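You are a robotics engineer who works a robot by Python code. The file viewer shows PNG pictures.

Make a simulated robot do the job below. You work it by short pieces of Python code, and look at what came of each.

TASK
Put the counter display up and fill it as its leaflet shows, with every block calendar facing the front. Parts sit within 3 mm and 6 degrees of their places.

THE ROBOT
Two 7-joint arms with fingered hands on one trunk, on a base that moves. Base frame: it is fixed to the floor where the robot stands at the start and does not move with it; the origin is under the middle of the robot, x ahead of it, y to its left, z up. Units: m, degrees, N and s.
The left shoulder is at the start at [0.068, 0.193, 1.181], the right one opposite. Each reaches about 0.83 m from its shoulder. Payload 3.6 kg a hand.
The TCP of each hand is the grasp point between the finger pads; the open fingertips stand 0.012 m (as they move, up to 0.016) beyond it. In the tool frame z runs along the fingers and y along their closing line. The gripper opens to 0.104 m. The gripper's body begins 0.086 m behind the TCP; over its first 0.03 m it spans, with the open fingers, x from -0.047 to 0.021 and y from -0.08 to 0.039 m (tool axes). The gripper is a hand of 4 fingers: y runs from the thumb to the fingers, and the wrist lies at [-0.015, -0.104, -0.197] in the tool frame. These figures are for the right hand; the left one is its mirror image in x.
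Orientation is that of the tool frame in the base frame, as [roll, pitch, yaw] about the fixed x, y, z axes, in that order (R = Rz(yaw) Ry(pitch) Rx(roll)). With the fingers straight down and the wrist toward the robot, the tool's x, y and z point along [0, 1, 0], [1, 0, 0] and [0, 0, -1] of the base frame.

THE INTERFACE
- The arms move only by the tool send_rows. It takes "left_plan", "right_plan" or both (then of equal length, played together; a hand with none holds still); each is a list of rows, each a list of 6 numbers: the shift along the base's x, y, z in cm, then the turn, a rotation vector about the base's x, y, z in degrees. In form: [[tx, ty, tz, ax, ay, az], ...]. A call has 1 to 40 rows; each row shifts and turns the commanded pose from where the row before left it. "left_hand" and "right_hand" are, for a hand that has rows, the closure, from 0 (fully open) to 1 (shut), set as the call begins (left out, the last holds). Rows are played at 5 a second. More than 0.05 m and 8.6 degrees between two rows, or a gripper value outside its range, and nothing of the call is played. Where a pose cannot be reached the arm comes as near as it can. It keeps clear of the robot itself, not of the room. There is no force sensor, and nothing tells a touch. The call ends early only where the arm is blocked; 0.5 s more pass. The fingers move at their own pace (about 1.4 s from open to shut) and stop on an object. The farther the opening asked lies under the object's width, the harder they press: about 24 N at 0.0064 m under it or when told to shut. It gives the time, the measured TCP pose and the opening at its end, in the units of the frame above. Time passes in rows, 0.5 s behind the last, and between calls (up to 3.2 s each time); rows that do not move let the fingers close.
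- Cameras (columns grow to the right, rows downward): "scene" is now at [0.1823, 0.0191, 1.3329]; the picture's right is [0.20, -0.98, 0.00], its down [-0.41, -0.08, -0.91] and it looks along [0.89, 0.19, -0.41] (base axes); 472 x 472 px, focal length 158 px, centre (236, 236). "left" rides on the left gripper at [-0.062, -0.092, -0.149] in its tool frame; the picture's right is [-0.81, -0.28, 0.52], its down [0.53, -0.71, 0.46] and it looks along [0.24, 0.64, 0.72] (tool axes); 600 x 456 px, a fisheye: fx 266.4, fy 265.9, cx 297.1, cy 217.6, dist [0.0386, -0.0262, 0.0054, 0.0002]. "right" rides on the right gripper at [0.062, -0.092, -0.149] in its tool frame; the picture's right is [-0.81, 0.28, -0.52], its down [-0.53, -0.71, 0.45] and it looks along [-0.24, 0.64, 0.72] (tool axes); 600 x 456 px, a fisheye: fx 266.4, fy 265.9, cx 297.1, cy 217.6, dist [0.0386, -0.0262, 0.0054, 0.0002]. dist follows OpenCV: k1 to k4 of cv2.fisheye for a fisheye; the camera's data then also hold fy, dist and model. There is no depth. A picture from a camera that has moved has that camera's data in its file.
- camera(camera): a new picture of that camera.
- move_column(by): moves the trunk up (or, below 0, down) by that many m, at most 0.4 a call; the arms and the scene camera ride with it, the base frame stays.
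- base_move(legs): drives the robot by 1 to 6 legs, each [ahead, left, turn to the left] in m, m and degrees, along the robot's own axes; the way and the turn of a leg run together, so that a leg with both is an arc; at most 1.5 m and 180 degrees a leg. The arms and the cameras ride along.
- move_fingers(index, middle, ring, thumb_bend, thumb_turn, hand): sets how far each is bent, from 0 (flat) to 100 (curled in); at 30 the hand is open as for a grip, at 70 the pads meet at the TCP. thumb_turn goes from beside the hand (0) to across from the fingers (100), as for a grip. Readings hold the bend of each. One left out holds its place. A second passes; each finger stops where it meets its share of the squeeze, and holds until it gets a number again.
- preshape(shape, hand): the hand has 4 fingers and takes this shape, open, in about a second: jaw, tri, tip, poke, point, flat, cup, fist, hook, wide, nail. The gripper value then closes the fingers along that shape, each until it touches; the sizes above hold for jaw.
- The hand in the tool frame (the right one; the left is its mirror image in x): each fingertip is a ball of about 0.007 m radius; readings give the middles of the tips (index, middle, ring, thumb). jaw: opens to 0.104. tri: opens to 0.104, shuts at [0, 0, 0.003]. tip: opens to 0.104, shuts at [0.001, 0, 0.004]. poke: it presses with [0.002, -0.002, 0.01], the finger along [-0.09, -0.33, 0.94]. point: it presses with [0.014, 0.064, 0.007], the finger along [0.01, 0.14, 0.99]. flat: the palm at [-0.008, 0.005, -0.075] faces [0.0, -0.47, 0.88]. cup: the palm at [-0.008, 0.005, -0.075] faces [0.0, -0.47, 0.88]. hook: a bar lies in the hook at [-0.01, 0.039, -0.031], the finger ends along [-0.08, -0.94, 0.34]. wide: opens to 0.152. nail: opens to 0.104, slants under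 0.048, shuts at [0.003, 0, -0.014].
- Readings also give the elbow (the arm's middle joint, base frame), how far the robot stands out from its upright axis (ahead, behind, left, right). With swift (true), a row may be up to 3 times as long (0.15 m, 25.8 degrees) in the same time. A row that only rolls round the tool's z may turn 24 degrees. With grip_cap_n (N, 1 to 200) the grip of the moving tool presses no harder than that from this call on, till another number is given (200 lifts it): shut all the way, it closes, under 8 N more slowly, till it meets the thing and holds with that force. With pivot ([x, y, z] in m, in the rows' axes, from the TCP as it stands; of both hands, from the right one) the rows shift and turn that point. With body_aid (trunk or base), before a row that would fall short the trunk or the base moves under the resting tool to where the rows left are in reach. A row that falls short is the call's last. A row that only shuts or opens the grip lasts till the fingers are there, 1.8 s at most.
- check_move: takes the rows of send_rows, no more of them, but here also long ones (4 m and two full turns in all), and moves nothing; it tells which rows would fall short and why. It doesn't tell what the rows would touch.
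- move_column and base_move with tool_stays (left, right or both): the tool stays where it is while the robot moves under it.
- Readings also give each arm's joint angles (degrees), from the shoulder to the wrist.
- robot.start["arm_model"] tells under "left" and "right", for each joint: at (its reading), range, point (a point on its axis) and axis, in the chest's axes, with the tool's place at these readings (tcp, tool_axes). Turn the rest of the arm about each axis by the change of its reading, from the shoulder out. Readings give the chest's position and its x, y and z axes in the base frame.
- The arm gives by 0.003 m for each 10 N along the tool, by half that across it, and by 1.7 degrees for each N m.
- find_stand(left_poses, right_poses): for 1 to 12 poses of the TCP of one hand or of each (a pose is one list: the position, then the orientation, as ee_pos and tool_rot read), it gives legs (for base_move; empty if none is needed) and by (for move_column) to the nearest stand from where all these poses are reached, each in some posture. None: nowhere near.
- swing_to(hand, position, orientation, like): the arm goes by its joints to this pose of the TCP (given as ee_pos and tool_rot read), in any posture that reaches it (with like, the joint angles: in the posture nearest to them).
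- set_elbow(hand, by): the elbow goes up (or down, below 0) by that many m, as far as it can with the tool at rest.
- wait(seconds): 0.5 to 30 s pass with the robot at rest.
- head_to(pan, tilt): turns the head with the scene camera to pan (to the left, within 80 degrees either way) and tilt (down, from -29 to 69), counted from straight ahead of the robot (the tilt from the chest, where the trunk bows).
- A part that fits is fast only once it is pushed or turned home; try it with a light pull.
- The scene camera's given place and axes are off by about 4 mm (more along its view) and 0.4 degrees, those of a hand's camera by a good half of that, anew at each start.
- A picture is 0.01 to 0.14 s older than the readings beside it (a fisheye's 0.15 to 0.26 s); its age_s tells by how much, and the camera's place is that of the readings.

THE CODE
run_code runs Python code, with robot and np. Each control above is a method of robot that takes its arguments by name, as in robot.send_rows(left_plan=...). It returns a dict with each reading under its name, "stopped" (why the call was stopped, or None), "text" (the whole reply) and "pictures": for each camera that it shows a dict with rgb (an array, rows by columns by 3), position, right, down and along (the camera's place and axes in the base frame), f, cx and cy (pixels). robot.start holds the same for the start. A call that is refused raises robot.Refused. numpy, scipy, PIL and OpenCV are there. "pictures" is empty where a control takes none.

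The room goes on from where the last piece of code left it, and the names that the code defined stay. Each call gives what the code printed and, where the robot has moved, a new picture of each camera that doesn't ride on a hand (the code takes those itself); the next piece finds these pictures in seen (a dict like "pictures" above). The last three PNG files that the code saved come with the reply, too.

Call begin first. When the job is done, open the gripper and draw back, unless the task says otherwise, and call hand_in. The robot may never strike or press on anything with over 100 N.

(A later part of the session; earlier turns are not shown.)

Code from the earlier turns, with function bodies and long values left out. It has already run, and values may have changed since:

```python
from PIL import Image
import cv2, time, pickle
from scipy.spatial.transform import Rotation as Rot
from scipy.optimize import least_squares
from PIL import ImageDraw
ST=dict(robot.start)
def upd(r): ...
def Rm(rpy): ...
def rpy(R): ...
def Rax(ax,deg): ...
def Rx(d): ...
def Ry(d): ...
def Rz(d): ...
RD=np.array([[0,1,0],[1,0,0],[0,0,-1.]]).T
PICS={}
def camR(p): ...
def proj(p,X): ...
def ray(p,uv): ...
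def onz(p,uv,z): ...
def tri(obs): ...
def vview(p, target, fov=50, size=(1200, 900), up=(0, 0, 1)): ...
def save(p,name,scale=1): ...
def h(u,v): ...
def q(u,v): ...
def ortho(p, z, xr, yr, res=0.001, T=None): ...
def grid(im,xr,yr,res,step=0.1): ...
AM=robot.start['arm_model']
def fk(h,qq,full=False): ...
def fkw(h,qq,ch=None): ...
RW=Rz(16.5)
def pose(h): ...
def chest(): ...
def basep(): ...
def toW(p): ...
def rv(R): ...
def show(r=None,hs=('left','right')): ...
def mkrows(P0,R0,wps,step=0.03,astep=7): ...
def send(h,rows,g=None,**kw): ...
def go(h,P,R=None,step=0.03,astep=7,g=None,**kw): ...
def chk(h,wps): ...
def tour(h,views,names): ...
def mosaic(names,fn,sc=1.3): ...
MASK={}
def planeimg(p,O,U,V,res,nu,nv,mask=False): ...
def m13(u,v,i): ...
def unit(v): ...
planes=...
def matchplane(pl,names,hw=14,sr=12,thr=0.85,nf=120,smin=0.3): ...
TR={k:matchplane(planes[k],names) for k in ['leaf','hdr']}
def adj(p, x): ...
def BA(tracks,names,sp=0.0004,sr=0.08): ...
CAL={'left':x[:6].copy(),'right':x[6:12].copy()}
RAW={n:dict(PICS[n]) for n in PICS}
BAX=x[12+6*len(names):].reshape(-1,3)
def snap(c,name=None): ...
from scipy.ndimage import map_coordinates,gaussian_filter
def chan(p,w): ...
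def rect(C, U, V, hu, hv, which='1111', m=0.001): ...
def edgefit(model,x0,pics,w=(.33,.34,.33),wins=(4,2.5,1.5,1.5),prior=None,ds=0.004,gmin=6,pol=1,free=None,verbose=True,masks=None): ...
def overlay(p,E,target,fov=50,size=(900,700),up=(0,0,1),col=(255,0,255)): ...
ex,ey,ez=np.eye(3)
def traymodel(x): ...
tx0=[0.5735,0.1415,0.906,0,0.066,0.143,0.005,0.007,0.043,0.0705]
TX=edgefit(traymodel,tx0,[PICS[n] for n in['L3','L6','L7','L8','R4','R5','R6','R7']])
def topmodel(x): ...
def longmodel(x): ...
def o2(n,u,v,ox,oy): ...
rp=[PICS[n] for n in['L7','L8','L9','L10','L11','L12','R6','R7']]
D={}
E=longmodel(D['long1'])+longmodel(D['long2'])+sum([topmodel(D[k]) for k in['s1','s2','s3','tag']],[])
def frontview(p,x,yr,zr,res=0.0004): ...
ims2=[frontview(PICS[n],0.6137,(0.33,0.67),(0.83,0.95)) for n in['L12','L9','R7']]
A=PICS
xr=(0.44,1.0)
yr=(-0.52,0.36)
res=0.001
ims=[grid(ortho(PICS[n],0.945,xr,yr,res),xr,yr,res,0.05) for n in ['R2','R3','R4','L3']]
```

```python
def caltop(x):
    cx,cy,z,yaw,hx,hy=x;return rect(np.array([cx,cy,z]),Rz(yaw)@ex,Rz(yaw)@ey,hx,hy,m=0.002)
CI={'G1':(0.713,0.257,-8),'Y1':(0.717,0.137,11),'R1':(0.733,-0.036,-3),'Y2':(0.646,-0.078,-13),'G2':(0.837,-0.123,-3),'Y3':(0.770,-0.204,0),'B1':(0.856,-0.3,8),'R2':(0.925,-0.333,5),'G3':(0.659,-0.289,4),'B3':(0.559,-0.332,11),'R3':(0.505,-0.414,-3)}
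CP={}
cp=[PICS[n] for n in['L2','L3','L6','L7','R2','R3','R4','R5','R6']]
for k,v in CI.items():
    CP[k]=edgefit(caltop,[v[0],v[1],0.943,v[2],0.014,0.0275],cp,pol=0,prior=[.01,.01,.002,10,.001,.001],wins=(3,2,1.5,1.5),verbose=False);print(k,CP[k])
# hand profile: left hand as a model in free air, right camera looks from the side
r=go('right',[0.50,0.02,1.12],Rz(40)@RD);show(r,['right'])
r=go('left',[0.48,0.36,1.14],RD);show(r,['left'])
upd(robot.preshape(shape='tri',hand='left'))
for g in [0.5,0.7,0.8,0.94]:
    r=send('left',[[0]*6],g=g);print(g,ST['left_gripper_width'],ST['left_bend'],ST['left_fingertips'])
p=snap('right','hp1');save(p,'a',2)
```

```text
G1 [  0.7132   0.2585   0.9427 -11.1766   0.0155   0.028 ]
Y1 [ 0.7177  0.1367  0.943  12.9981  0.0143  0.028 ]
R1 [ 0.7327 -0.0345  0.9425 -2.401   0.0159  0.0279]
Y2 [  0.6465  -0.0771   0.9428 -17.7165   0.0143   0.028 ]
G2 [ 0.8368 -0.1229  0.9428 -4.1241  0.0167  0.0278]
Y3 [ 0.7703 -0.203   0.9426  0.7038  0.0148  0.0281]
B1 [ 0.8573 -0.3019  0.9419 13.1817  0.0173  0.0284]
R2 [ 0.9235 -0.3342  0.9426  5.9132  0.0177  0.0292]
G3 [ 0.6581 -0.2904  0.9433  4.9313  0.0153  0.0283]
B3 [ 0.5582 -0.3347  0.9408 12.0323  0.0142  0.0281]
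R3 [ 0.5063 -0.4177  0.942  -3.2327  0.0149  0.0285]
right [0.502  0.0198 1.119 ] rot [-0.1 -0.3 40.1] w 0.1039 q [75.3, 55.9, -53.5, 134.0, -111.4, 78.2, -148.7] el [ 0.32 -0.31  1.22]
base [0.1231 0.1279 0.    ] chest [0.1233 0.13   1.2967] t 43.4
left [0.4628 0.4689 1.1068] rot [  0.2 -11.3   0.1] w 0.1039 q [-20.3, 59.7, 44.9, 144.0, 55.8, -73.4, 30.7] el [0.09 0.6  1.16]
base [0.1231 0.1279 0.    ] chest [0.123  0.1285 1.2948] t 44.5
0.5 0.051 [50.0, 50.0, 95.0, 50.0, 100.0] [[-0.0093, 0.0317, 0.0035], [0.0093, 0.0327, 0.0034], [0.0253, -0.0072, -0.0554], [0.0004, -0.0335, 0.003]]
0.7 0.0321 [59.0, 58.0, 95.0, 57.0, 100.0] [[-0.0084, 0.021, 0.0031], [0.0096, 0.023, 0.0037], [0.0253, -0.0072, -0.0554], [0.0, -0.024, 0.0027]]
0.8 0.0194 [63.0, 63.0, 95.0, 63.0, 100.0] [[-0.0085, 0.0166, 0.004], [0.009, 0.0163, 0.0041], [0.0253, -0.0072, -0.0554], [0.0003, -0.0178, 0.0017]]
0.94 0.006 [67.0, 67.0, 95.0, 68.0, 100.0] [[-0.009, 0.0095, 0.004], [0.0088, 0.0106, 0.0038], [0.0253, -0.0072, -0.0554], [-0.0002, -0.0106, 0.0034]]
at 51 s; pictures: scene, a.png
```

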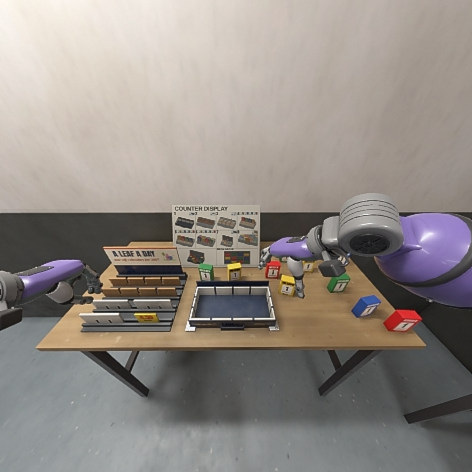

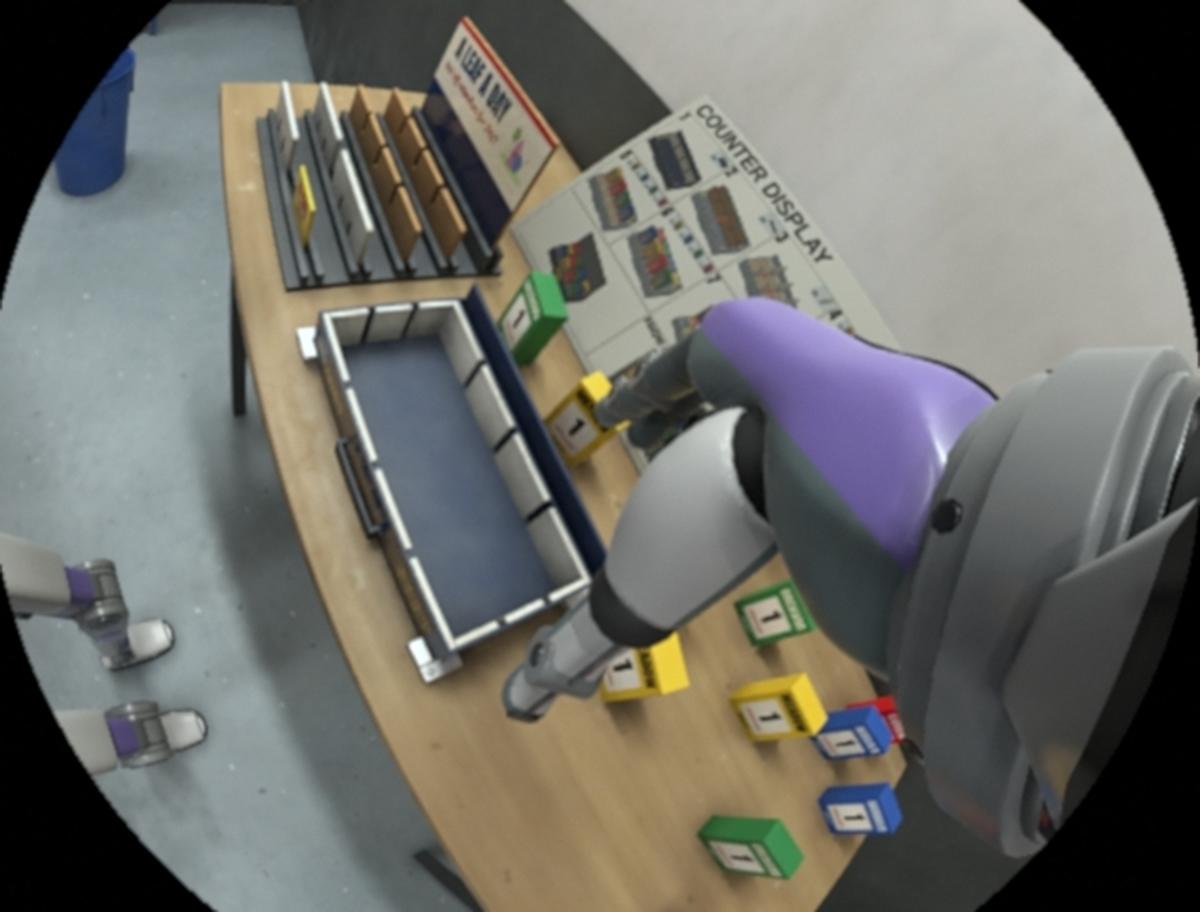

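```python
print(r['text'][:600])
LIM=np.array(AM['left']['range'])
def fastfk(h):
    m=AM[h];ax=[unit(a) for a in m['axis']];pt=[np.array(p) for p in m['point']];K=[np.array([[0,-a[2],a[1]],[a[2],0,-a[0]],[-a[1],a[0],0]]) for a in ax];K2=[k@k for k in K];at=np.array(m['at']);tcp=np.array(m['tcp']);TA=np.array(m['tool_axes']).T
    U_,_,V_=np.linalg.svd(TA);TA=U_@V_
    def f(qq):
        R=np.eye(3);t=np.zeros(3);A=[];Pp=[];th=np.radians(qq-at)
        for i in range(7):
            A.append(R@ax[i]);Pp.append(R@pt[i]+t)
            Ri=np.eye(3)+np.sin(th[i])*K[i]+(1-np.cos(th[i]))*K2[i];t=R@(pt[i]-Ri@pt[i])+t;R=R@Ri
        P=R@tcp+t;A=np.array(A);Pp=np.array(Pp)
        return P,R@TA,np.vstack([np.cross(A,P-Pp).T,A.T]),Pp
    return f
FK={k:fastfk(k) for k in['left','right']}
def ik(h,P,R,q0,ch,center=True,it=60):
    c,C=ch;P=C.T@(np.array(P)-c);R=C.T@R;qq=np.array(q0,float)
    for i in range(it):
        p,r_,J,pts=FK[h](qq);e=np.r_[P-p,Rot.from_matrix(R@r_.T).as_rotvec()]
        Ji=J.T@np.linalg.inv(J@J.T+1e-4*np.eye(6));dq=Ji@e
        if center and i<it-8:
            g=np.exp(-(qq-LIM[:,0])/15)-np.exp(-(LIM[:,1]-qq)/15);g=g/(np.abs(g).max()+1e-9)*0.08
            dq+=(np.eye(7)-Ji@J)@g
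        dq*=min(1,0.4/np.abs(dq).max());qq=np.clip(qq+np.degrees(dq),LIM[:,0],LIM[:,1])
    return qq,np.linalg.norm(e[:3])+0.1*np.linalg.norm(e[3:]),min((qq-LIM[:,0]).min(),(LIM[:,1]-qq).min()),c+C@pts[3]
SEEDS={'A':[10,60,20,110,80,-80,10],'B':[50,60,-40,110,-130,80,-130],'C':[50,40,0,100,120,-90,30]}
ch0=chest()
def chat(bx,by): return (np.array([bx,by,1.296]),ch0[1])
tl=[((0.616,0.50,0.915),0),((0.666,0.50,1.0),0),((0.55,0.14,1.0),0),((0.595,0.14,0.91),0),((0.515,0.577,0.915),0),((0.573,0.07,0.91),-90),((0.573,0.21,1.0),-90),((0.715,0.5,1.04),0),((0.65,0.14,1.13),0),((0.5,0.14,0.92),0)]
for bx,by in[(0.12,0.128),(0.04,0.128),(0.04,0.03),(0.0,0.128)]:
    print(bx,by)
    for P,yw in tl:
        print('  ',P,yw,end=' ')
        for s in 'AB':
            qq,e,mg,el=ik('left',P,Rz(yw)@RD,SEEDS[s],chat(bx,by));print(s,np.round(qq).astype(int),'ok' if e<1e-3 else 'NO',round(mg),round(el[2],2),end=' | ')
        print()
```

```text
clock: 50.5
left_ee_pos: [0.3109, 0.5812, 1.1067]
left_tool_rot: [168.7, -0.1, 106.6]
left_gripper_width: 0.006
left_shape: tri
left_bend: [67.0, 67.0, 95.0, 68.0, 100.0]
left_fingertips: [[-0.009, 0.0095, 0.004], [0.0088, 0.0106, 0.0038], [0.0253, -0.0072, -0.0554], [-0.0002, -0.0106, 0.0034]]
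left_joint angles: [-20.3, 59.6, 45.0, 143.9, 55.9, -73.2, 30.5]
left_elbow: [-0.0909, 0.5988, 1.1632]
right_ee_pos: [0.4759, 0.1616, 1.1188]
right_tool_rot: [179.8, 0.2, 146.5]
right_gripper_width: 0.1039
right_shape: jaw
right_bend: [30.0, 30.0, 30.0, 30.0, 97.0]
right_fingertips: [[0.0054, 0.0584, 0.
0.12 0.128
   (0.616, 0.5, 0.915) 0 A [ 42  63 -43  93  50 -48  28] ok 51 1.17 | B [  72   69  -85   93 -128   37 -138] ok 34 1.23 | 
   (0.666, 0.5, 1.0) 0 A [ 69  64 -60  88  61 -54  26] ok 56 1.21 | B [  81   66  -78   88 -116   48 -151] ok 21 1.24 | 
   (0.55, 0.14, 1.0) 0 A [ 76  28 -81 118  31 -94  83] ok 21 1.17 | B [ 103   26 -109  118 -136   79  -77] ok 26 1.28 | 
   (0.595, 0.14, 0.91) 0 A [ 64  24 -76 100  20 -81  73] ok 34 1.11 | B [  87   23 -106  100 -148   71  -85] ok 16 1.21 | 
   (0.515, 0.577, 0.915) 0 A [ -6  63   9 102  57 -48   9] ok 42 1.15 | B [  29   88  -49  102 -123   25 -146] ok 26 1.27 | 
   (0.573, 0.07, 0.91) -90 A [ 73  20 -79  77  87 -55 -43] ok 43 1.15 | B [  75   17  -80   73  -90   55 -172] NO 0 1.16 | 
   (0.573, 0.21, 1.0) -90 A [ 81  42 -76  92 101 -63 -48] ok 52 1.21 | B [  70   35  -56   88  -90   76 -172] NO 0 1.16 | 
   (0.715, 0.5, 1.04) 0 A [ 81  56 -66  75  66 -57  19] ok 58 1.23 | B [  87   58  -76   75 -110   54 -159] ok 13 1.25 | 
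   (0.65, 0.14, 1.13) 0 A [110  24 -93  98  61 -79  77] ok 36 1.33 | B [ 115   24 -100   98 -115   74 -101] ok 41 1.35 | 
   (0.5, 0.14, 0.92) 0 A [ 40  21 -60 120   2 -97  62] ok 18 1.03 | B [  88   25 -111  120 -152   84  -71] ok 12 1.21 | 
0.04 0.128
   (0.616, 0.5, 0.915) 0 A [ 64  53 -61  71  58 -44  19] ok 69 1.17 | B [  80   56  -90   71 -113   35 -153] ok 19 1.22 | 
   (0.666, 0.5, 1.0) 0 A [ 79  48 -65  61  66 -52  12] ok 59 1.21 | B [  85   50  -77   61 -108   48 -166] ok 6 1.23 | 
   (0.55, 0.14, 1.0) 0 A [ 86  25 -87 100  39 -80  78] ok 35 1.21 | B [ 101   24 -105  100 -133   70  -90] ok 31 1.28 | 
   (0.595, 0.14, 0.91) 0 A [ 73  19 -81  80  29 -68  69] ok 42 1.15 | B [  90   17 -106   80 -139   59  -95] ok 25 1.22 | 
   (0.515, 0.577, 0.915) 0 A [ 35  69 -36  86  63 -41  13] ok 58 1.18 | B [  58   75  -68   86 -112   32 -160] ok 12 1.22 | 
   (0.573, 0.07, 0.91) -90 A [ 76   5 -71  44  94 -62 -64] ok 28 1.16 | B [  82   -9  -60   13  -89   67 -172] NO 0 1.19 | 
   (0.573, 0.21, 1.0) -90 A [ 84  30 -75  65 106 -70 -63] ok 45 1.21 | B [  79   20  -55   52  -90   81 -172] NO 0 1.19 | 
   (0.715, 0.5, 1.04) 0 A [ 84  34 -49  38  59 -59  -4] ok 36 1.22 | B [  95   37  -84   38  -95   49 -172] NO 0 1.26 | 
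   (0.65, 0.14, 1.13) 0 A [106  17 -89  74  61 -74  61] ok 40 1.31 | B [ 111   16  -98   74 -113   69 -116] ok 39 1.34 | 
   (0.5, 0.14, 0.92) 0 A [ 62  25 -74 105  19 -85  73] ok 30 1.11 | B [  88   24 -106  105 -148   73  -83] ok 16 1.21 | 
0.04 0.03
   (0.616, 0.5, 0.915) 0 A [ 60  50 -42  51  69 -47 -12] ok 49 1.16 | B [  75   55  -77   50  -90   36 -172] NO 0 1.2 | 
   (0.666, 0.5, 1.0) 0 A [ 76  42 -38  36  63 -57 -18] ok 34 1.2 | B [  87   46  -73   34  -90   48 -172] NO 0 1.23 | 
   (0.55, 0.14, 1.0) 0 A [ 81  41 -80 107  39 -76  69] ok 37 1.2 | B [  94   41  -97  107 -136   69 -102] ok 28 1.25 | 
   (0.595, 0.14, 0.91) 0 A [ 71  33 -77  88  31 -64  63] ok 51 1.15 | B [  84   33  -97   88 -143   57 -106] ok 21 1.2 | 
   (0.515, 0.577, 0.915) 0 A [ 38  66 -29  64  83 -43 -19] ok 62 1.18 | B [  46   69  -44   63  -90   39 -172] NO 0 1.2 | 
   (0.573, 0.07, 0.91) -90 A [ 76  20 -73  54 100 -64 -69] ok 43 1.16 | B [  80    2  -56   17  -89   73 -172] NO 0 1.19 | 
   (0.573, 0.21, 1.0) -90 A [ 83  38 -72  62 109 -76 -74] ok 39 1.21 | B [  81   24  -50   40  -90   88 -172] NO 0 1.2 | 
   (0.715, 0.5, 1.04) 0 A [ 96  28 -38   2  60 -54 -34] NO 0 1.24 | B [  96   27  -64    2  -93   54 -172] NO 0 1.26 | 
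   (0.65, 0.14, 1.13) 0 A [104  31 -86  82  61 -72  54] ok 43 1.3 | B [ 111   31  -97   82 -113   66 -123] ok 49 1.33 | 
   (0.5, 0.14, 0.92) 0 A [ 55  40 -65 112  21 -78  65] ok 32 1.11 | B [  73   43  -88  112 -153   72 -101] ok 11 1.17 | 
0.0 0.128
   (0.616, 0.5, 0.915) 0 A [ 67  44 -57  55  61 -45   9] ok 53 1.17 | B [  79   47  -83   55 -107   36 -166] ok 6 1.2 | 
   (0.666, 0.5, 1.0) 0 A [ 79  35 -49  40  59 -55  -2] ok 38 1.2 | B [  91   39  -85   40  -95   45 -172] NO 0 1.24 | 
   (0.55, 0.14, 1.0) 0 A [ 88  22 -87  90  41 -74  74] ok 41 1.22 | B [ 100   21 -104   90 -130   66  -97] ok 34 1.27 | 
   (0.595, 0.14, 0.91) 0 A [ 74  13 -77  67  30 -64  62] ok 36 1.15 | B [  90   13 -106   67 -134   53 -103] ok 30 1.22 | 
   (0.515, 0.577, 0.915) 0 A [ 50  65 -49  76  67 -41   9] ok 68 1.18 | B [  64   68  -71   76 -108   34 -167] ok 5 1.21 | 
   (0.573, 0.07, 0.91) -90 A [ 78  -3 -62  27  90 -67 -74] NO 20 1.2 | B [  81   -8  -62   15  -89   67 -172] NO 0 1.18 | 
   (0.573, 0.21, 1.0) -90 A [ 87  20 -73  46 106 -74 -72] ok 41 1.22 | B [  90    5  -54   14  -90   82 -172] NO 0 1.23 | 
   (0.715, 0.5, 1.04) 0 A [ 96  18 -49   2  63 -51 -22] NO 0 1.24 | B [  95   34  -85   33  -92   49 -172] NO 0 1.26 | 
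   (0.65, 0.14, 1.13) 0 A [103  10 -83  58  59 -72  51] ok 33 1.3 | B [ 109   10  -97   58 -111   65 -126] ok 33 1.33 | 
   (0.5, 0.14, 0.92) 0 A [ 70  23 -80  96  25 -77  75] ok 38 1.14 | B [  90   22 -106   96 -144   68  -88] ok 20 1.22 |
at 51 s; pictures: none, as the robot has not moved
```

```python
def send(h,rows,g=None,**kw):
    r=None
    for i in range(0,len(rows),40):
        a={h+'_plan':rows[i:i+40]}
        if g is not None:a[h+'_hand']=g
        r=upd(robot.send_rows(**a,**kw))
        extra=[l for l in r['text'].split('\n') if l and not l.split(':')[0] in r]
        if extra: print('NOTE',extra)
        if r.get('stopped'): print('STOPPED:',r['stopped']);break
    return r
def go(h,P,R=None,step=0.03,astep=7,g=None,**kw):
    P0,R0=pose(h)
    r=send(h,mkrows(P0,R0,[(P,R)],step,astep),g,**kw)
    P1,R1=pose(h);e=np.linalg.norm(P1-P);a=np.linalg.norm(rv(R1@(R0 if R is None else R).T))
    if e>0.004 or a>1.5: print('OFF TARGET',h,P1-P,a)
    return r
def swing(h,P,R,like):
    return upd(robot.swing_to(hand=h,position=[float(v) for v in RW@np.array(P)],orientation=[float(v) for v in rpy(RW@R)],like=[float(v) for v in like]))
go('right',[0.55,-0.15,1.15],Rz(20)@RD)
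go('left',[0.56,0.52,1.17],RD);show()
qq=ik('left',[0.58,0.45,1.17],RD,SEEDS['A'],chest());print(qq)
r=swing('left',[0.58,0.45,1.17],RD,qq[0]);show(r)
qq=ik('right',[0.58,-0.15,1.17],RD,SEEDS['A'],chest());print(qq)
r=swing('right',[0.58,-0.15,1.17],RD,qq[0]);show(r)
```

```text
left [0.5617 0.5217 1.1704] rot [-0.1  0.1 -0.2] w 0.0056 q [-12.7, 95.9, 35.3, 110.9, 82.7, -64.1, 27.1] el [0.19 0.63 1.33]
right [ 0.5495 -0.1491  1.1506] rot [ 0.2  0.3 20.1] w 0.1039 q [72.6, 76.3, -45.1, 120.7, -101.1, 72.6, -158.0] el [ 0.23 -0.36  1.26]
base [0.1231 0.1279 0.    ] chest [0.1234 0.1282 1.2948] t 53.6
(array([ 84.5021,  75.2269, -54.5145, 115.4488,  70.8077, -79.0271,  38.0006]), np.float64(2.920131443722747e-16), np.float64(28.551220483904075), array([0.2466, 0.6162, 1.2752]))
left [0.5796 0.4501 1.1704] rot [0.1 0.  0.1] w 0.0056 q [82.7, 75.0, -52.2, 115.7, 70.3, -79.6, 38.0] el [0.25 0.62 1.27]
right [ 0.5492 -0.149   1.1509] rot [ 0.3  0.3 20.1] w 0.1039 q [74.4, 76.7, -46.9, 120.8, -100.8, 72.1, -157.9] el [ 0.23 -0.36  1.27]
base [0.1231 0.1279 0.    ] chest [0.1242 0.1285 1.2957] t 57.1
(array([ 90.8802,  70.5218, -61.3156, 119.0078,  68.3081, -81.6382,  46.0085]), np.float64(7.043890470872994e-17), np.float64(24.992210542606216), array([ 0.2712, -0.35  ,  1.2791]))
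left [0.5799 0.4496 1.1699] rot [0.1 0.  0.1] w 0.0056 q [82.5, 74.9, -52.3, 115.7, 70.2, -79.6, 38.0] el [0.25 0.62 1.27]
right [ 0.5809 -0.1498  1.1687] rot [ 0.   0.2 -0.3] w 0.1039 q [87.0, 69.7, -56.8, 119.0, 67.4, -83.2, 45.7] el [ 0.27 -0.35  1.27]
base [0.1231 0.1279 0.    ] chest [0.1241 0.1284 1.2961] t 61.8
at 62 s; pictures: scene
```

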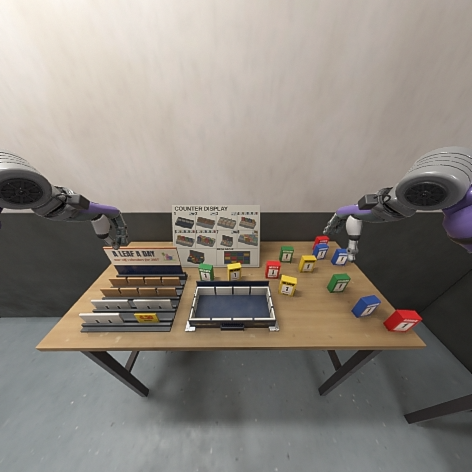

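```python
go('left',[0.56,0.30,1.10],RD);go('left',[0.56,0.28,0.98],RD)
go('right',[0.65,0.0,1.03],Rz(55)@RD);show()
def sideview(p,h,xo=0,res=0.00035,yr=(-0.11,0.09),zr=(-0.17,0.08),tcp=None):
    P,R=tcp or pose(h)
    # plane tool x = xo ; picture right = tool +y, down = tool +z
    im=planeimg(p,P+R@np.array([xo,yr[0],zr[0]]),R[:,1],R[:,2],res,int((yr[1]-yr[0])/res),int((zr[1]-zr[0])/res))
    I=Image.fromarray(im);d=ImageDraw.Draw(I)
    for y in np.arange(-0.2,0.2,0.01):
        for z in np.arange(-0.2,0.3,0.01):
            u=(y-yr[0])/res;v=(z-zr[0])/res;big=abs(y)<1e-6 or abs(z)<1e-6;k=3 if big else 1
            d.line([(u-k,v),(u+k,v)],fill=(255,0,255));d.line([(u,v-k),(u,v+k)],fill=(255,0,255))
    for y in np.arange(-0.2,0.2,0.02): d.text(((y-yr[0])/res-8,2),f'{y*1000:.0f}',fill=(255,255,0))
    for z in np.arange(-0.2,0.3,0.02): d.text((2,(z-zr[0])/res-5),f'{z*1000:.0f}',fill=(255,255,0))
    return np.array(I)
ims=[]
for g in[0.94,0.82,0.70]:
    send('left',[[0]*6],g=g);print(g,ST['left_gripper_width'],ST['left_fingertips'])
    p=snap('right',f'hp{g}');p['ltcp']=pose('left');ims.append(sideview(p,'left',-0.009))
save(np.hstack(ims),'a');save(p,'b',2)
```

```text
left [0.5601 0.2806 0.9795] rot [-0.3 -0.1 -0.4] w 0.0056 q [65.6, 52.9, -70.0, 124.2, 32.3, -78.5, 69.1] el [0.32 0.55 1.17]
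right [0.6488 0.0002 1.0313] rot [ 0.1  0.2 55.3] w 0.1039 q [78.3, 44.2, -65.6, 90.3, 82.6, -61.1, -15.9] el [ 0.37 -0.26  1.2 ]
base [0.1231 0.1279 0.    ] chest [0.1237 0.1287 1.2954] t 67.1
0.94 0.0056 [[-0.009, 0.0095, 0.004], [0.0088, 0.0106, 0.0038], [0.0253, -0.0072, -0.0554], [-0.0002, -0.0106, 0.0034]]
0.82 0.0166 [[-0.0093, 0.0158, 0.0035], [0.0092, 0.0161, 0.0039], [0.0253, -0.0072, -0.0554], [0.0004, -0.0169, 0.003]]
0.7 0.029 [[-0.0093, 0.023, 0.0042], [0.0093, 0.0219, 0.0042], [0.0253, -0.0072, -0.0554], [0.0005, -0.0238, 0.0025]]
at 69 s; pictures: scene, a.png, b.png
```

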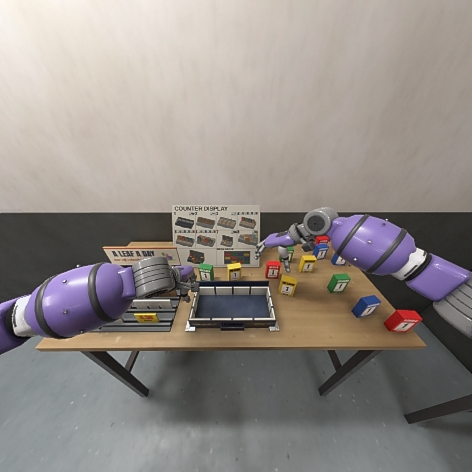

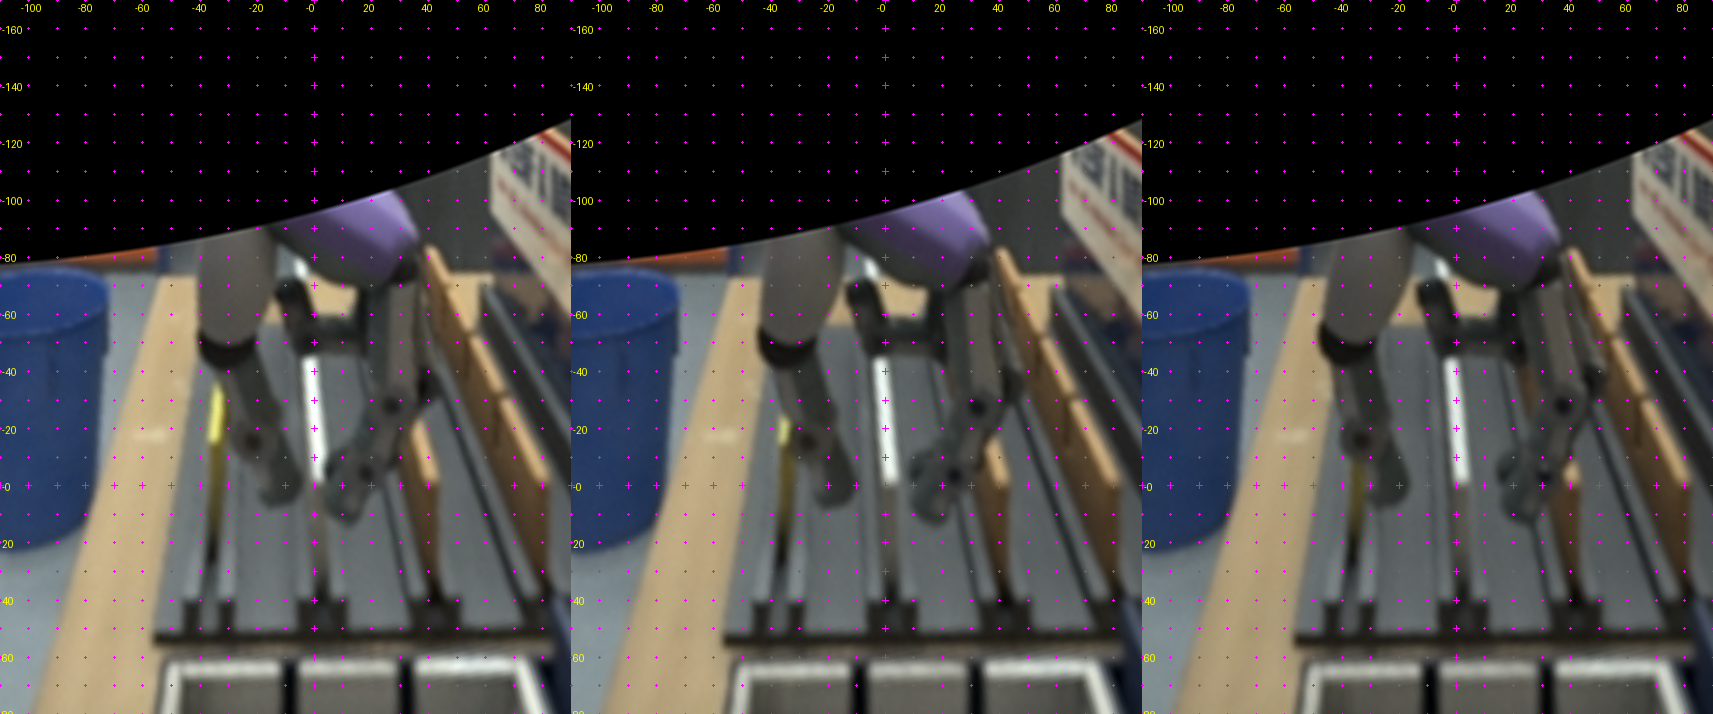

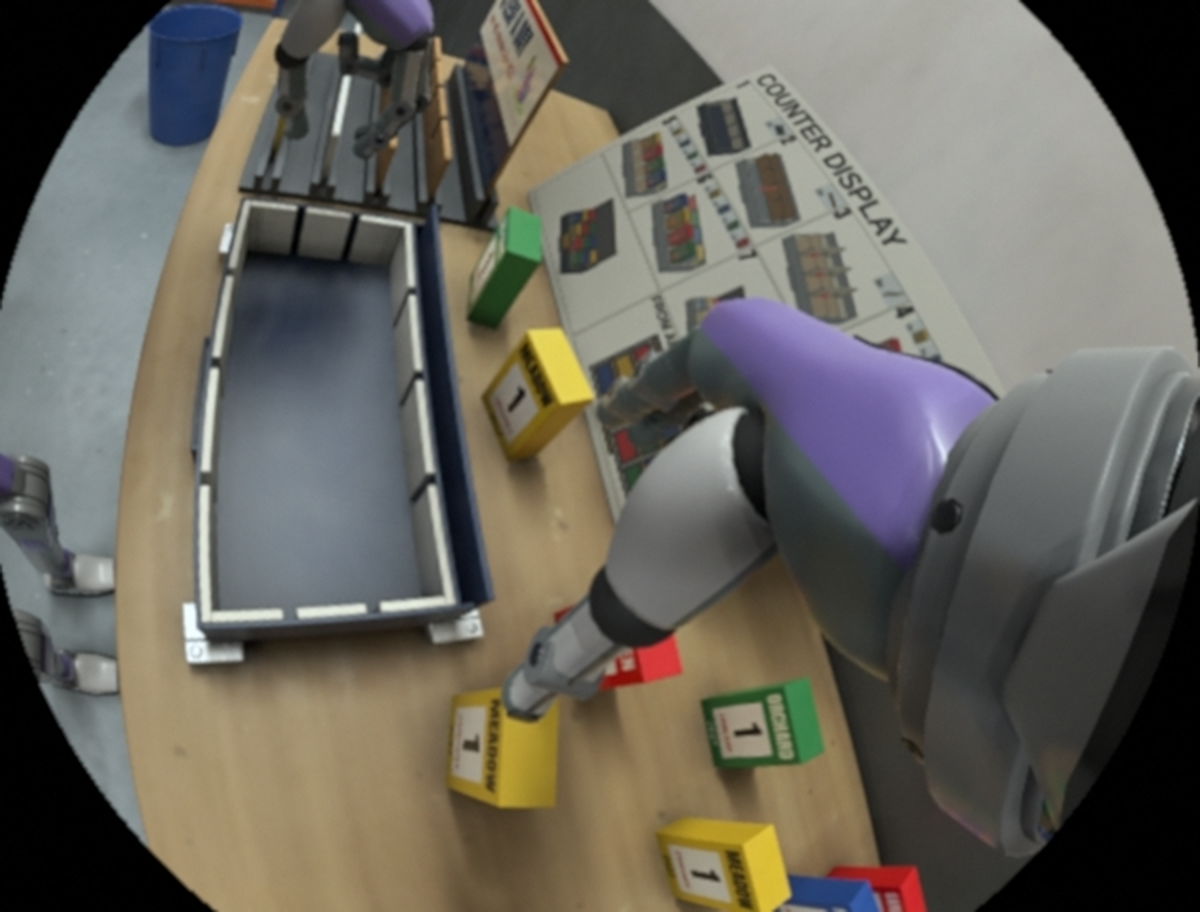

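```python
def err(h,P,R):
    P1,R1=pose(h);return (np.array(P)-P1),rv(R@R1.T)
def fine(h,P,R,tol=0.0004,atol=0.15,n=4,gain=1.0,verbose=True):
    for i in range(n+1):
        d,a=err(h,P,R)
        if verbose: print('  fine',np.round(d*1000,2),np.round(a,2))
        if (np.abs(d).max()<tol and np.abs(a).max()<atol) or i==n: break
        send(h,[[float(v) for v in np.r_[RW@d*100,RW@a]*gain],[0]*6])
go('left',[0.6157,0.40,1.02],RD,g=0.78)
Pg=np.array([0.6157,0.5227,0.918]);Rg=Rz(0.25)@RD
go('left',Pg+[0,0,0.04],Rg)
for i in range(3):
    upd(robot.wait(seconds=0.5));print(pose('left')[0],rv(pose('left')[1]@RD.T))
fine('left',Pg+[0,0,0.04],Rg)
print(ST['left_gripper_width'],ST['left_fingertips']);show()
p=snap('left','g1');save(p,'a',2)
```

```text
[0.6154 0.5221 0.9594] [ 0.2013 -0.2991  0.4995]
[0.6154 0.522  0.9594] [ 0.2013 -0.2991  0.4995]
[0.6154 0.522  0.9594] [ 0.2013 -0.2991  0.4995]
  fine [ 0.3   0.69 -1.4 ] [-0.2   0.3  -0.25]
  fine [ 0.55  0.82 -0.6 ] [-0.2   0.3  -0.25]
  fine [-0.58 -0.51  1.8 ] [ 0.3  -0.3   0.35]
  fine [ 0.51 -0.   -1.  ] [ 0.3   0.3  -0.15]
  fine [0.77 0.86 1.  ] [-0.2  -0.1  -0.25]
0.0207 [[-0.0095, 0.0179, 0.0043], [0.0086, 0.018, 0.0038], [0.0253, -0.0072, -0.0554], [0.0001, -0.0191, 0.0033]]
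left [0.6149 0.5218 0.957 ] rot [0.2 0.1 0.5] w 0.0207 q [62.5, 72.9, -66.0, 95.3, 58.5, -43.8, 31.8] el [0.24 0.61 1.23]
right [ 0.6484 -0.0003  1.0311] rot [ 0.2  0.  55.3] w 0.1039 q [77.9, 44.1, -65.7, 90.0, 82.6, -60.7, -16.2] el [ 0.37 -0.26  1.2 ]
base [0.1231 0.1279 0.    ] chest [0.122  0.1283 1.2965] t 75.6
at 76 s; pictures: scene, a.png
```

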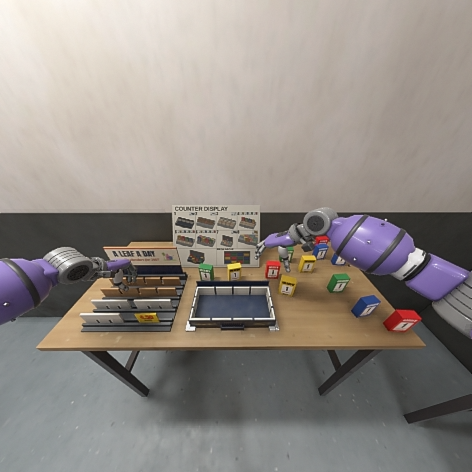

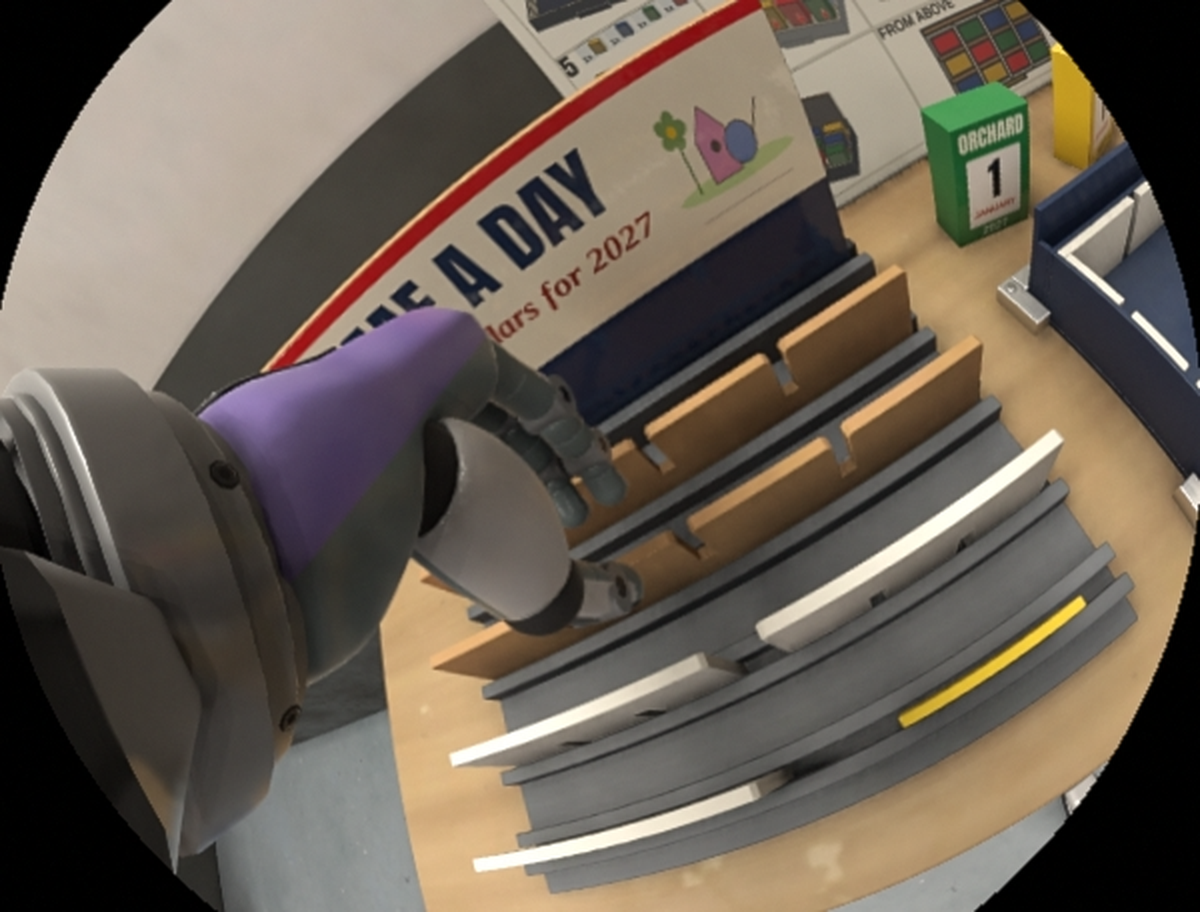

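```python
# ---- reference textures
def fitplane(X):
    c=X.mean(0);n=np.linalg.svd(X-c)[2][2]
    for i in range(3):
        d=(X-c)@n;k=np.abs(d)<2.5*np.median(np.abs(d))*1.5;c=X[k].mean(0);n=np.linalg.svd(X[k]-c)[2][2]
    return c,n,np.median(np.abs((X-c)@n))
REF={}
for k,X in(('leaf',BAX[:len(TR['leaf'])]),('hdr',BAX[len(TR['leaf']):])):
    c,n,md=fitplane(X);O,U,V,res,nu,nv=planes[k]
    O=O-n*((O-c)@n);U=unit(U-n*(U@n));V=unit(V-n*(V@n)-U*(V@U));planes[k]=(O,U,V,res,nu,nv);print(k,c,n,md)
    refn=['L2','L3','L6'] if k=='leaf' else ['L9','L11']
    feats=[]
    ims=[planeimg(PICS[nn],O,U,V,res,nu,nv,True) for nn in refn]
    gs=[cv2.GaussianBlur(cv2.cvtColor(i[0],cv2.COLOR_RGB2GRAY).astype(np.float32),(0,0),1.6) for i in ims]
    for X0,tr in TR[k]:
        u=int(round((X0-O)@U/res));v=int(round((X0-O)@V/res))
        if u<27 or v<27 or u>nu-28 or v>nv-28: continue
        seen_=[t[0] for t in tr]
        for nn,g in zip(refn,gs):
            if nn in seen_: feats.append((u,v,g[v-14:v+15,u-14:u+15].copy()));break
    REF[k]=feats
def texmatch(p,k,sr=8,hw=14,thr=0.88):
    O,U,V,res,nu,nv=planes[k];im=planeimg(p,O,U,V,res,nu,nv)
    g=cv2.GaussianBlur(cv2.cvtColor(im,cv2.COLOR_RGB2GRAY).astype(np.float32),(0,0),1.6);Xs=[];uv=[]
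    for u,v,T in REF[k]:
        C=cv2.matchTemplate(g[v-hw-sr:v+hw+sr+1,u-hw-sr:u+hw+sr+1],T,cv2.TM_CCOEFF_NORMED)
        j,i=np.unravel_index(C.argmax(),C.shape)
        if C[j,i]<thr or min(j,i)==0 or max(j,i)==2*sr: continue
        H=np.array([[C[j,i+1]+C[j,i-1]-2*C[j,i],(C[j+1,i+1]+C[j-1,i-1]-C[j+1,i-1]-C[j-1,i+1])/4],[0,C[j+1,i]+C[j-1,i]-2*C[j,i]]]);H[1,0]=H[0,1]
        if np.linalg.eigvalsh(H)[1]>-0.003: continue
        d=-np.linalg.solve(H,[(C[j,i+1]-C[j,i-1])/2,(C[j+1,i]-C[j-1,i])/2])
        if np.abs(d).max()>1: continue
        w=proj(p,O+res*((u+i-sr+d[0])*U+(v+j-sr+d[1])*V))[0]
        if not(0<w[0]<599 and 0<w[1]<455) or np.hypot(w[0]-297,w[1]-218)>290: continue
        Xs.append(O+res*(u*U+v*V));uv.append(w)
    return np.array(Xs).reshape(-1,3),np.array(uv).reshape(-1,2)
# ---- occluders
def stpose(st,h): return RW.T@np.array(st[h+'_ee_pos']),RW.T@Rm(st[h+'_tool_rot'])
def capsules(st,own=None):
    out=[]
    for h_ in['left','right']:
        P,R=stpose(st,h_);s=1 if h_=='left' else -1;T=np.array(st[h_+'_fingertips']);c=[]
        for i in range(3):
            t=T[i];mc=np.array([s*(-0.008+0.018*i),0.027,-0.075])
            pip=np.array([t[0],0.030+(t[1]-0.01)*0.6,-0.029]) if t[2]>-0.03 else np.array([mc[0],0.015,-0.04])
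            c+=[(t,pip,0.0095),(pip,mc,0.011)]
        t=T[3];o=-t[1]-0.0106;ip=np.array([0,-0.022-o*.85,-0.016]);mc=np.array([0,-0.031-o*.5,-0.048])
        c+=[(t,ip,0.0095),(ip,mc,0.012),(mc,np.array([0,-0.025,-0.1]),0.017)]
        if h_!=own:
            c+=[(np.array([s*.012,0.01,-0.085]),np.array([s*.015,-0.06,-0.15]),0.04),(np.array([s*.015,-0.06,-0.15]),np.array([s*.015,-0.104,-0.197]),0.055),(np.array([-s*.062,-0.092,-0.149]),np.array([s*.015,-0.104,-0.197]),0.025)]
            out.append((P+R@np.array([s*.015,-0.104,-0.197]),RW.T@np.array(st[h_+'_elbow']),0.055))
        out+=[(P+R@a,P+R@b,r_) for a,b,r_ in c]
    return out
polyS=np.array([(0,360),(130,360),(200,395),(330,335),(420,295),(490,315),(500,400),(440,520),(420,590),(400,630),(315,705),(305,795),(200,875),(170,912),(0,912)])/2
MASKS={}
for c in['left','right']:
    m=np.zeros((456,600),np.uint8);pl=polyS.copy()
    if c=='right':pl[:,0]=600-pl[:,0];pl[:,1]-=4
    cv2.fillPoly(m,[pl.astype(np.int32)],255);m=cv2.dilate(m,np.ones((11,11)))
    u,v=np.meshgrid(np.arange(600),np.arange(456));m[np.hypot(u-297.1,v-217.6)>292]=255
    m[:3]=255;m[-3:]=255;m[:,:3]=255;m[:,-3:]=255;MASKS[c]=255-m
def visible(p,P,boxes=(),eps=0.0008):
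    o=p['position'];Dv=P-o;L=np.linalg.norm(Dv,axis=1);d=Dv/L[:,None];ok=np.ones(len(P),bool)
    if 'caps' not in p: p['caps']=capsules(p['st'],p['cam']) if 'st' in p else []
    for a,b,r_ in p['caps']:
        for t in np.linspace(0,1,max(2,int(np.linalg.norm(b-a)/r_*2.5))):
            c=a+t*(b-a)-o;s=d@c;ok&=~((s>0)&(s<L+r_*0.5)&((c@c-s*s)<r_*r_))
    for C,R,hs in boxes:
        oo=(o-C)@R;dd=d@R;dd[np.abs(dd)<1e-9]=1e-9;hs=np.array(hs)-0.0003
        t1=(-hs-oo)/dd;t2=(hs-oo)/dd;tn=np.minimum(t1,t2).max(1);tf=np.maximum(t1,t2).min(1)
        ok&=~((tn<tf)&(tn>0)&(tn<L-eps))
    uv=proj(p,P);H,W=p['rgb'].shape[:2];ui=np.clip(uv.round().astype(int),0,[W-1,H-1])
    if p['cam'] in MASKS: ok&=MASKS[p['cam']][ui[:,1],ui[:,0]]>0
    return ok
TC=TX[:3].copy();TC[2]=0.9075;TRt=Rz(0.3);TX[2]=0.9075;TX[3]=0.3;ZF=0.8612
def T2W(x,y,z): return np.r_[(TC+TRt@np.array([x,y,0]))[:2],z]
BOX={}
for s in(-1,1):
    BOX[f'wx{s}']=(T2W(s*0.0640,0,0.8823),TRt,(0.004,0.145,0.0252));BOX[f'wy{s}']=(T2W(0,s*0.1410,0.8823),TRt,(0.068,0.004,0.0252))
def floormodel():
    E=[];U=TRt@ex;V=TRt@ey
    for s in(-1,1):
        for i in range(4): E.append((T2W(s*0.060,-0.135+0.07*i,ZF),T2W(s*0.060,-0.075+0.07*i,ZF),-s*U))
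        for i in range(3): E.append((T2W(-0.058+0.042*i,s*0.137,ZF),T2W(-0.026+0.042*i,s*0.137,ZF),-s*V))
    return E
def sampE(E,ns):
    P=[];T=[];N=[]
    for e,n in zip(E,ns):
        t=(np.arange(n)+.5)/n;P.append(e[0]+t[:,None]*(e[1]-e[0]));T.append(np.tile(unit(e[1]-e[0]),(n,1)));N.append(np.tile(e[2],(n,1)))
    return np.vstack(P),np.vstack(T),np.vstack(N)
def nsE(E,ds): return [max(2,int(np.linalg.norm(e[1]-e[0])/ds)) for e in E]
from scipy.ndimage import spline_filter
def chs(p,w):
    key=('sp',tuple(w))
    if key not in p: p[key]=spline_filter(chan(p,w),3,mode='nearest')
    return p[key]
def search(p,P,T,N,win,pol,boxes,gmin=6,w=(.33,.34,.33)):
    idx=np.where(visible(p,P,boxes))[0]
    if len(idx)==0: return idx,np.zeros((0,2)),np.zeros((0,2))
    P,T,N=P[idx],T[idx],N[idx]
    uv=proj(p,P);t=proj(p,P+1e-4*T)-uv;t/=np.linalg.norm(t,axis=1)[:,None];n=np.c_[t[:,1],-t[:,0]]
    n*=np.where(((proj(p,P+1e-4*N)-uv)*n).sum(1)>=0,1,-1)[:,None]
    s=np.arange(-win-.5,win+.51,0.125);Q=uv[:,None]+s[None,:,None]*n[:,None]
    def prof(ww):
        I=sum(map_coordinates(chs(p,ww),[Q[...,1]+k*t[:,1:2],Q[...,0]+k*t[:,0:1]],order=3,mode='nearest',prefilter=False) for k in(-0.8,0,0.8))/3
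        return I[:,:-8]-I[:,8:]
    G=np.sqrt(sum(prof(ww)**2 for ww in np.eye(3))/3) if pol==0 else pol*prof(w)
    k=G.argmax(1);g=G.max(1);ok=(g>gmin)&(k>0)&(k<G.shape[1]-1);kk=np.clip(k,1,G.shape[1]-2);ar=np.arange(len(k))
    a,b,c=G[ar,kk-1],G[ar,kk],G[ar,kk+1];sub=np.clip((a-c)/(2*(a-2*b+c)-1e-9),-.5,.5)*0.125
    return idx[ok],(uv+(s[4:-4][kk]+sub)[:,None]*n)[ok],n[ok]
def register(p,E=None,tex=('leaf',),boxes=None,sp=0.0008,sr=0.15,verbose=True,wins=(2.5,1.5,1.2)):
    E=traymodel(TX)+floormodel() if E is None else E
    boxes=list(BOX.values()) if boxes is None else boxes
    P,T,N=sampE(E,nsE(E,0.003));x=np.zeros(6);sig=np.r_[[sp]*3,[np.radians(sr)]*3]
    tm=[texmatch(p,k) for k in tex];Xs=np.vstack([t[0] for t in tm]+[np.zeros((0,3))]);UV=np.vstack([t[1] for t in tm]+[np.zeros((0,2))])
    for ww in [(.33,.34,.33)]: chs(p,ww)
    for win in wins:
        i,m,n=search(adj(p,x),P,T,N,win,1,boxes,gmin=10)
        def f(x):
            q_=adj(p,x);return np.r_[((proj(q_,P[i])-m)*n).sum(1) if len(i) else [],(proj(q_,Xs)-UV).ravel() if len(Xs) else [],0.6*x/sig]
        s_=least_squares(f,x,loss='soft_l1',f_scale=0.3,x_scale=sig);x=s_.x
    e=f(x);q_=adj(p,x)
    if 'tcp' in p:
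        dR=camR(q_)@camR(p).T;q_['tcp']=(q_['position']+dR@(p['tcp'][0]-p['position']),dR@p['tcp'][1]);q_['tcp0']=p['tcp']
        if verbose: print('reg',p['cam'],'edges',len(i),round(np.median(np.abs(e[:len(i)])),2) if len(i) else None,'tex',len(Xs),round(np.median(np.abs(e[len(i):-6])),2) if len(Xs) else None,'dTCP',np.round((q_['tcp'][0]-p['tcp'][0])*1000,2),np.round(rv(dR),2))
    return q_
for n in['L3','L6','L7','L8','R4','R5','R6','R7']:
    register(adj(RAW[n],CAL[RAW[n]['cam']]))
for n in['hp1','hp0.94','hp0.82','hp0.7']:register(PICS[n])
```

```text
leaf [0.8673 0.2094 1.0016] [ 0.8651  0.0016 -0.5015] 0.00012162022914358775
hdr [0.7124 0.5146 1.0029] [ 1.      0.0074 -0.0005] 8.085747417190049e-05
reg left edges 637 0.22 tex 138 0.08 dTCP [-0.03 -0.07  0.75] [ 0.02  0.27 -0.11]
reg left edges 587 0.14 tex 143 0.05 dTCP [ 1.   -1.45  0.56] [0.01 0.05 0.17]
reg left edges 596 0.12 tex 139 0.06 dTCP [-0.13 -0.13  0.74] [-0.02  0.04  0.01]
reg left edges 582 0.13 tex 120 0.06 dTCP [ 0.62 -0.33  0.16] [-0.04  0.07 -0.02]
reg right edges 525 0.11 tex 122 0.08 dTCP [-1.39  0.04 -0.55] [-0.    0.02  0.01]
reg right edges 479 0.14 tex 122 0.07 dTCP [-0.41 -0.03 -0.23] [-0.1  -0.12 -0.02]
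reg right edges 541 0.16 tex 62 0.09 dTCP [-0.19  0.54 -0.58] [-0.02 -0.11 -0.08]
reg right edges 467 0.14 tex 78 0.07 dTCP [0.35 0.01 0.51] [ 0.01 -0.15 -0.11]
reg right edges 545 0.26 tex 81 0.09 dTCP [ 1.18 -1.78 -1.43] [-0.06 -0.01 -0.01]
reg right edges 528 0.14 tex 101 0.14 dTCP [-0.95  0.48  1.36] [-0.27  0.1  -0.02]
reg right edges 528 0.14 tex 100 0.12 dTCP [-0.64  0.71  1.47] [-0.17 -0.05  0.  ]
reg right edges 528 0.15 tex 101 0.13 dTCP [-0.6   0.69  1.49] [-0.17 -0.04  0.  ]
at 76 s; pictures: none, as the robot has not moved
```

```python
go('left',[0.60,0.50,1.0],RD);go('right',[0.62,-0.08,1.03],Rz(45)@RD)
go('left',[0.594,0.16,0.99],RD)
def step(h,d=(0,0,0),a=(0,0,0),n=1,hold=1):
    return send(h,[[float(v) for v in np.r_[RW@np.array(d,float)/10/n,RW@np.array(a,float)/n]]]*n+[[0]*6]*hold)
log=[]
def meas(h,tag=''):
    p=register(snap(h),verbose=False);a=p['tcp0'];b=p['tcp']
    print(tag,'read',np.round(a[0]*1000,1),np.round(rv(a[1]@RD.T),2),'cam',np.round(b[0]*1000,1),np.round(rv(b[1]@RD.T),2),'chest',np.round(chest()[0]*1000,1));return p
meas('left','start')
for d,a in[((0,0,0),(0,0,0)),((0,0,0),(0,0,0)),((.5,0,0),(0,0,0)),((.5,0,0),(0,0,0)),((.5,0,0),(0,0,0)),((-.5,0,0),(0,0,0)),((-.5,0,0),(0,0,0)),((0,1,0),(0,0,0)),((0,1,0),(0,0,0)),((0,0,0),(0,0,.3)),((0,0,0),(0,0,.3)),((0,0,0),(0,0,-.3)),((0,0,-3),(0,0,0)),((0,0,-3),(0,0,0)),((0,0,-3),(0,0,0))]:
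    step('left',d,a);meas('left',f'{d}{a}')
```

```text
start read [593.4 159.  991.8] [-0.1 -0.2 -0.1] cam [594.  159.  991.9] [-0.17 -0.23 -0.1 ] chest [ 123.4  127.8 1296.5]
(0, 0, 0)(0, 0, 0) read [593.3 159.4 991.8] [-0.2 -0.2 -0.1] cam [593.6 158.  991.4] [-0.21 -0.25  0.06] chest [ 123.4  127.9 1296.5]
(0, 0, 0)(0, 0, 0) read [593.3 159.6 991.8] [-0.2 -0.2 -0.1] cam [593.6 158.  991.5] [-0.23 -0.24  0.04] chest [ 123.3  128.  1296.5]
(0.5, 0, 0)(0, 0, 0) read [592.6 159.  991.7] [-0.2 -0.2 -0.1] cam [593.  157.4 991.4] [-0.22 -0.24  0.05] chest [ 123.3  128.  1296.5]
(0.5, 0, 0)(0, 0, 0) read [595.6 159.1 990.9] [-0.2 -0.2 -0.1] cam [594.6 158.  990.7] [-0.17 -0.24 -0.08] chest [ 123.3  128.  1296.5]
(0.5, 0, 0)(0, 0, 0) read [595.6 159.  991. ] [-0.4 -0.4 -0.1] cam [595.3 157.8 990.8] [-0.4  -0.43 -0.08] chest [ 123.3  128.  1296.5]
(-0.5, 0, 0)(0, 0, 0) read [595.6 159.  991. ] [-0.3 -0.3 -0.1] cam [595.2 157.8 990.9] [-0.3  -0.33 -0.08] chest [ 123.3  128.  1296.5]
(-0.5, 0, 0)(0, 0, 0) read [593.2 159.3 991. ] [-0.3 -0.3 -0.1] cam [595.3 158.1 990.7] [-0.27 -0.28 -0.05] chest [ 123.3  128.  1296.5]
(0, 1, 0)(0, 0, 0) read [594.7 160.8 991. ] [-0.3 -0.3 -0.1] cam [595.  158.3 991.4] [-0.3  -0.33 -0.09] chest [ 123.3  128.  1296.5]
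(0, 1, 0)(0, 0, 0) read [593.2 162.  990.3] [-0.3 -0.3 -0.1] cam [593.2 159.5 991. ] [-0.39 -0.35 -0.04] chest [ 123.3  128.  1296.5]
(0, 0, 0)(0, 0, 0.3) read [593.1 161.9 990.2] [-0.3 -0.3 -0.1] cam [593.2 160.4 991. ] [-0.4  -0.36 -0.04] chest [ 123.3  128.  1296.5]
(0, 0, 0)(0, 0, 0.3) read [593.2 162.1 990.3] [-0.4 -0.4  0.4] cam [592.9 162.1 990.8] [-0.44 -0.44  0.41] chest [ 123.3  127.9 1296.5]
(0, 0, 0)(0, 0, -0.3) read [593.1 162.  990.2] [-0.4 -0.4  0.4] cam [592.9 162.2 990.6] [-0.44 -0.43  0.66] chest [ 123.3  128.  1296.5]
(0, 0, -3)(0, 0, 0) read [593.6 162.1 987.2] [-0.4 -0.3  0.3] cam [593.9 161.3 988.4] [-0.43 -0.39  0.36] chest [ 123.3  128.  1296.5]
(0, 0, -3)(0, 0, 0) read [593.3 161.5 985.5] [-0.2 -0.3  0.3] cam [593.8 161.4 986.8] [-0.21 -0.28  0.38] chest [ 123.3  128.  1296.5]
(0, 0, -3)(0, 0, 0) read [594.1 161.5 982.7] [-0.2 -0.3  0.3] cam [594.8 161.5 982.3] [-0.2  -0.36  0.35] chest [ 123.3  128.  1296.5]
at 88 s; pictures: scene
```

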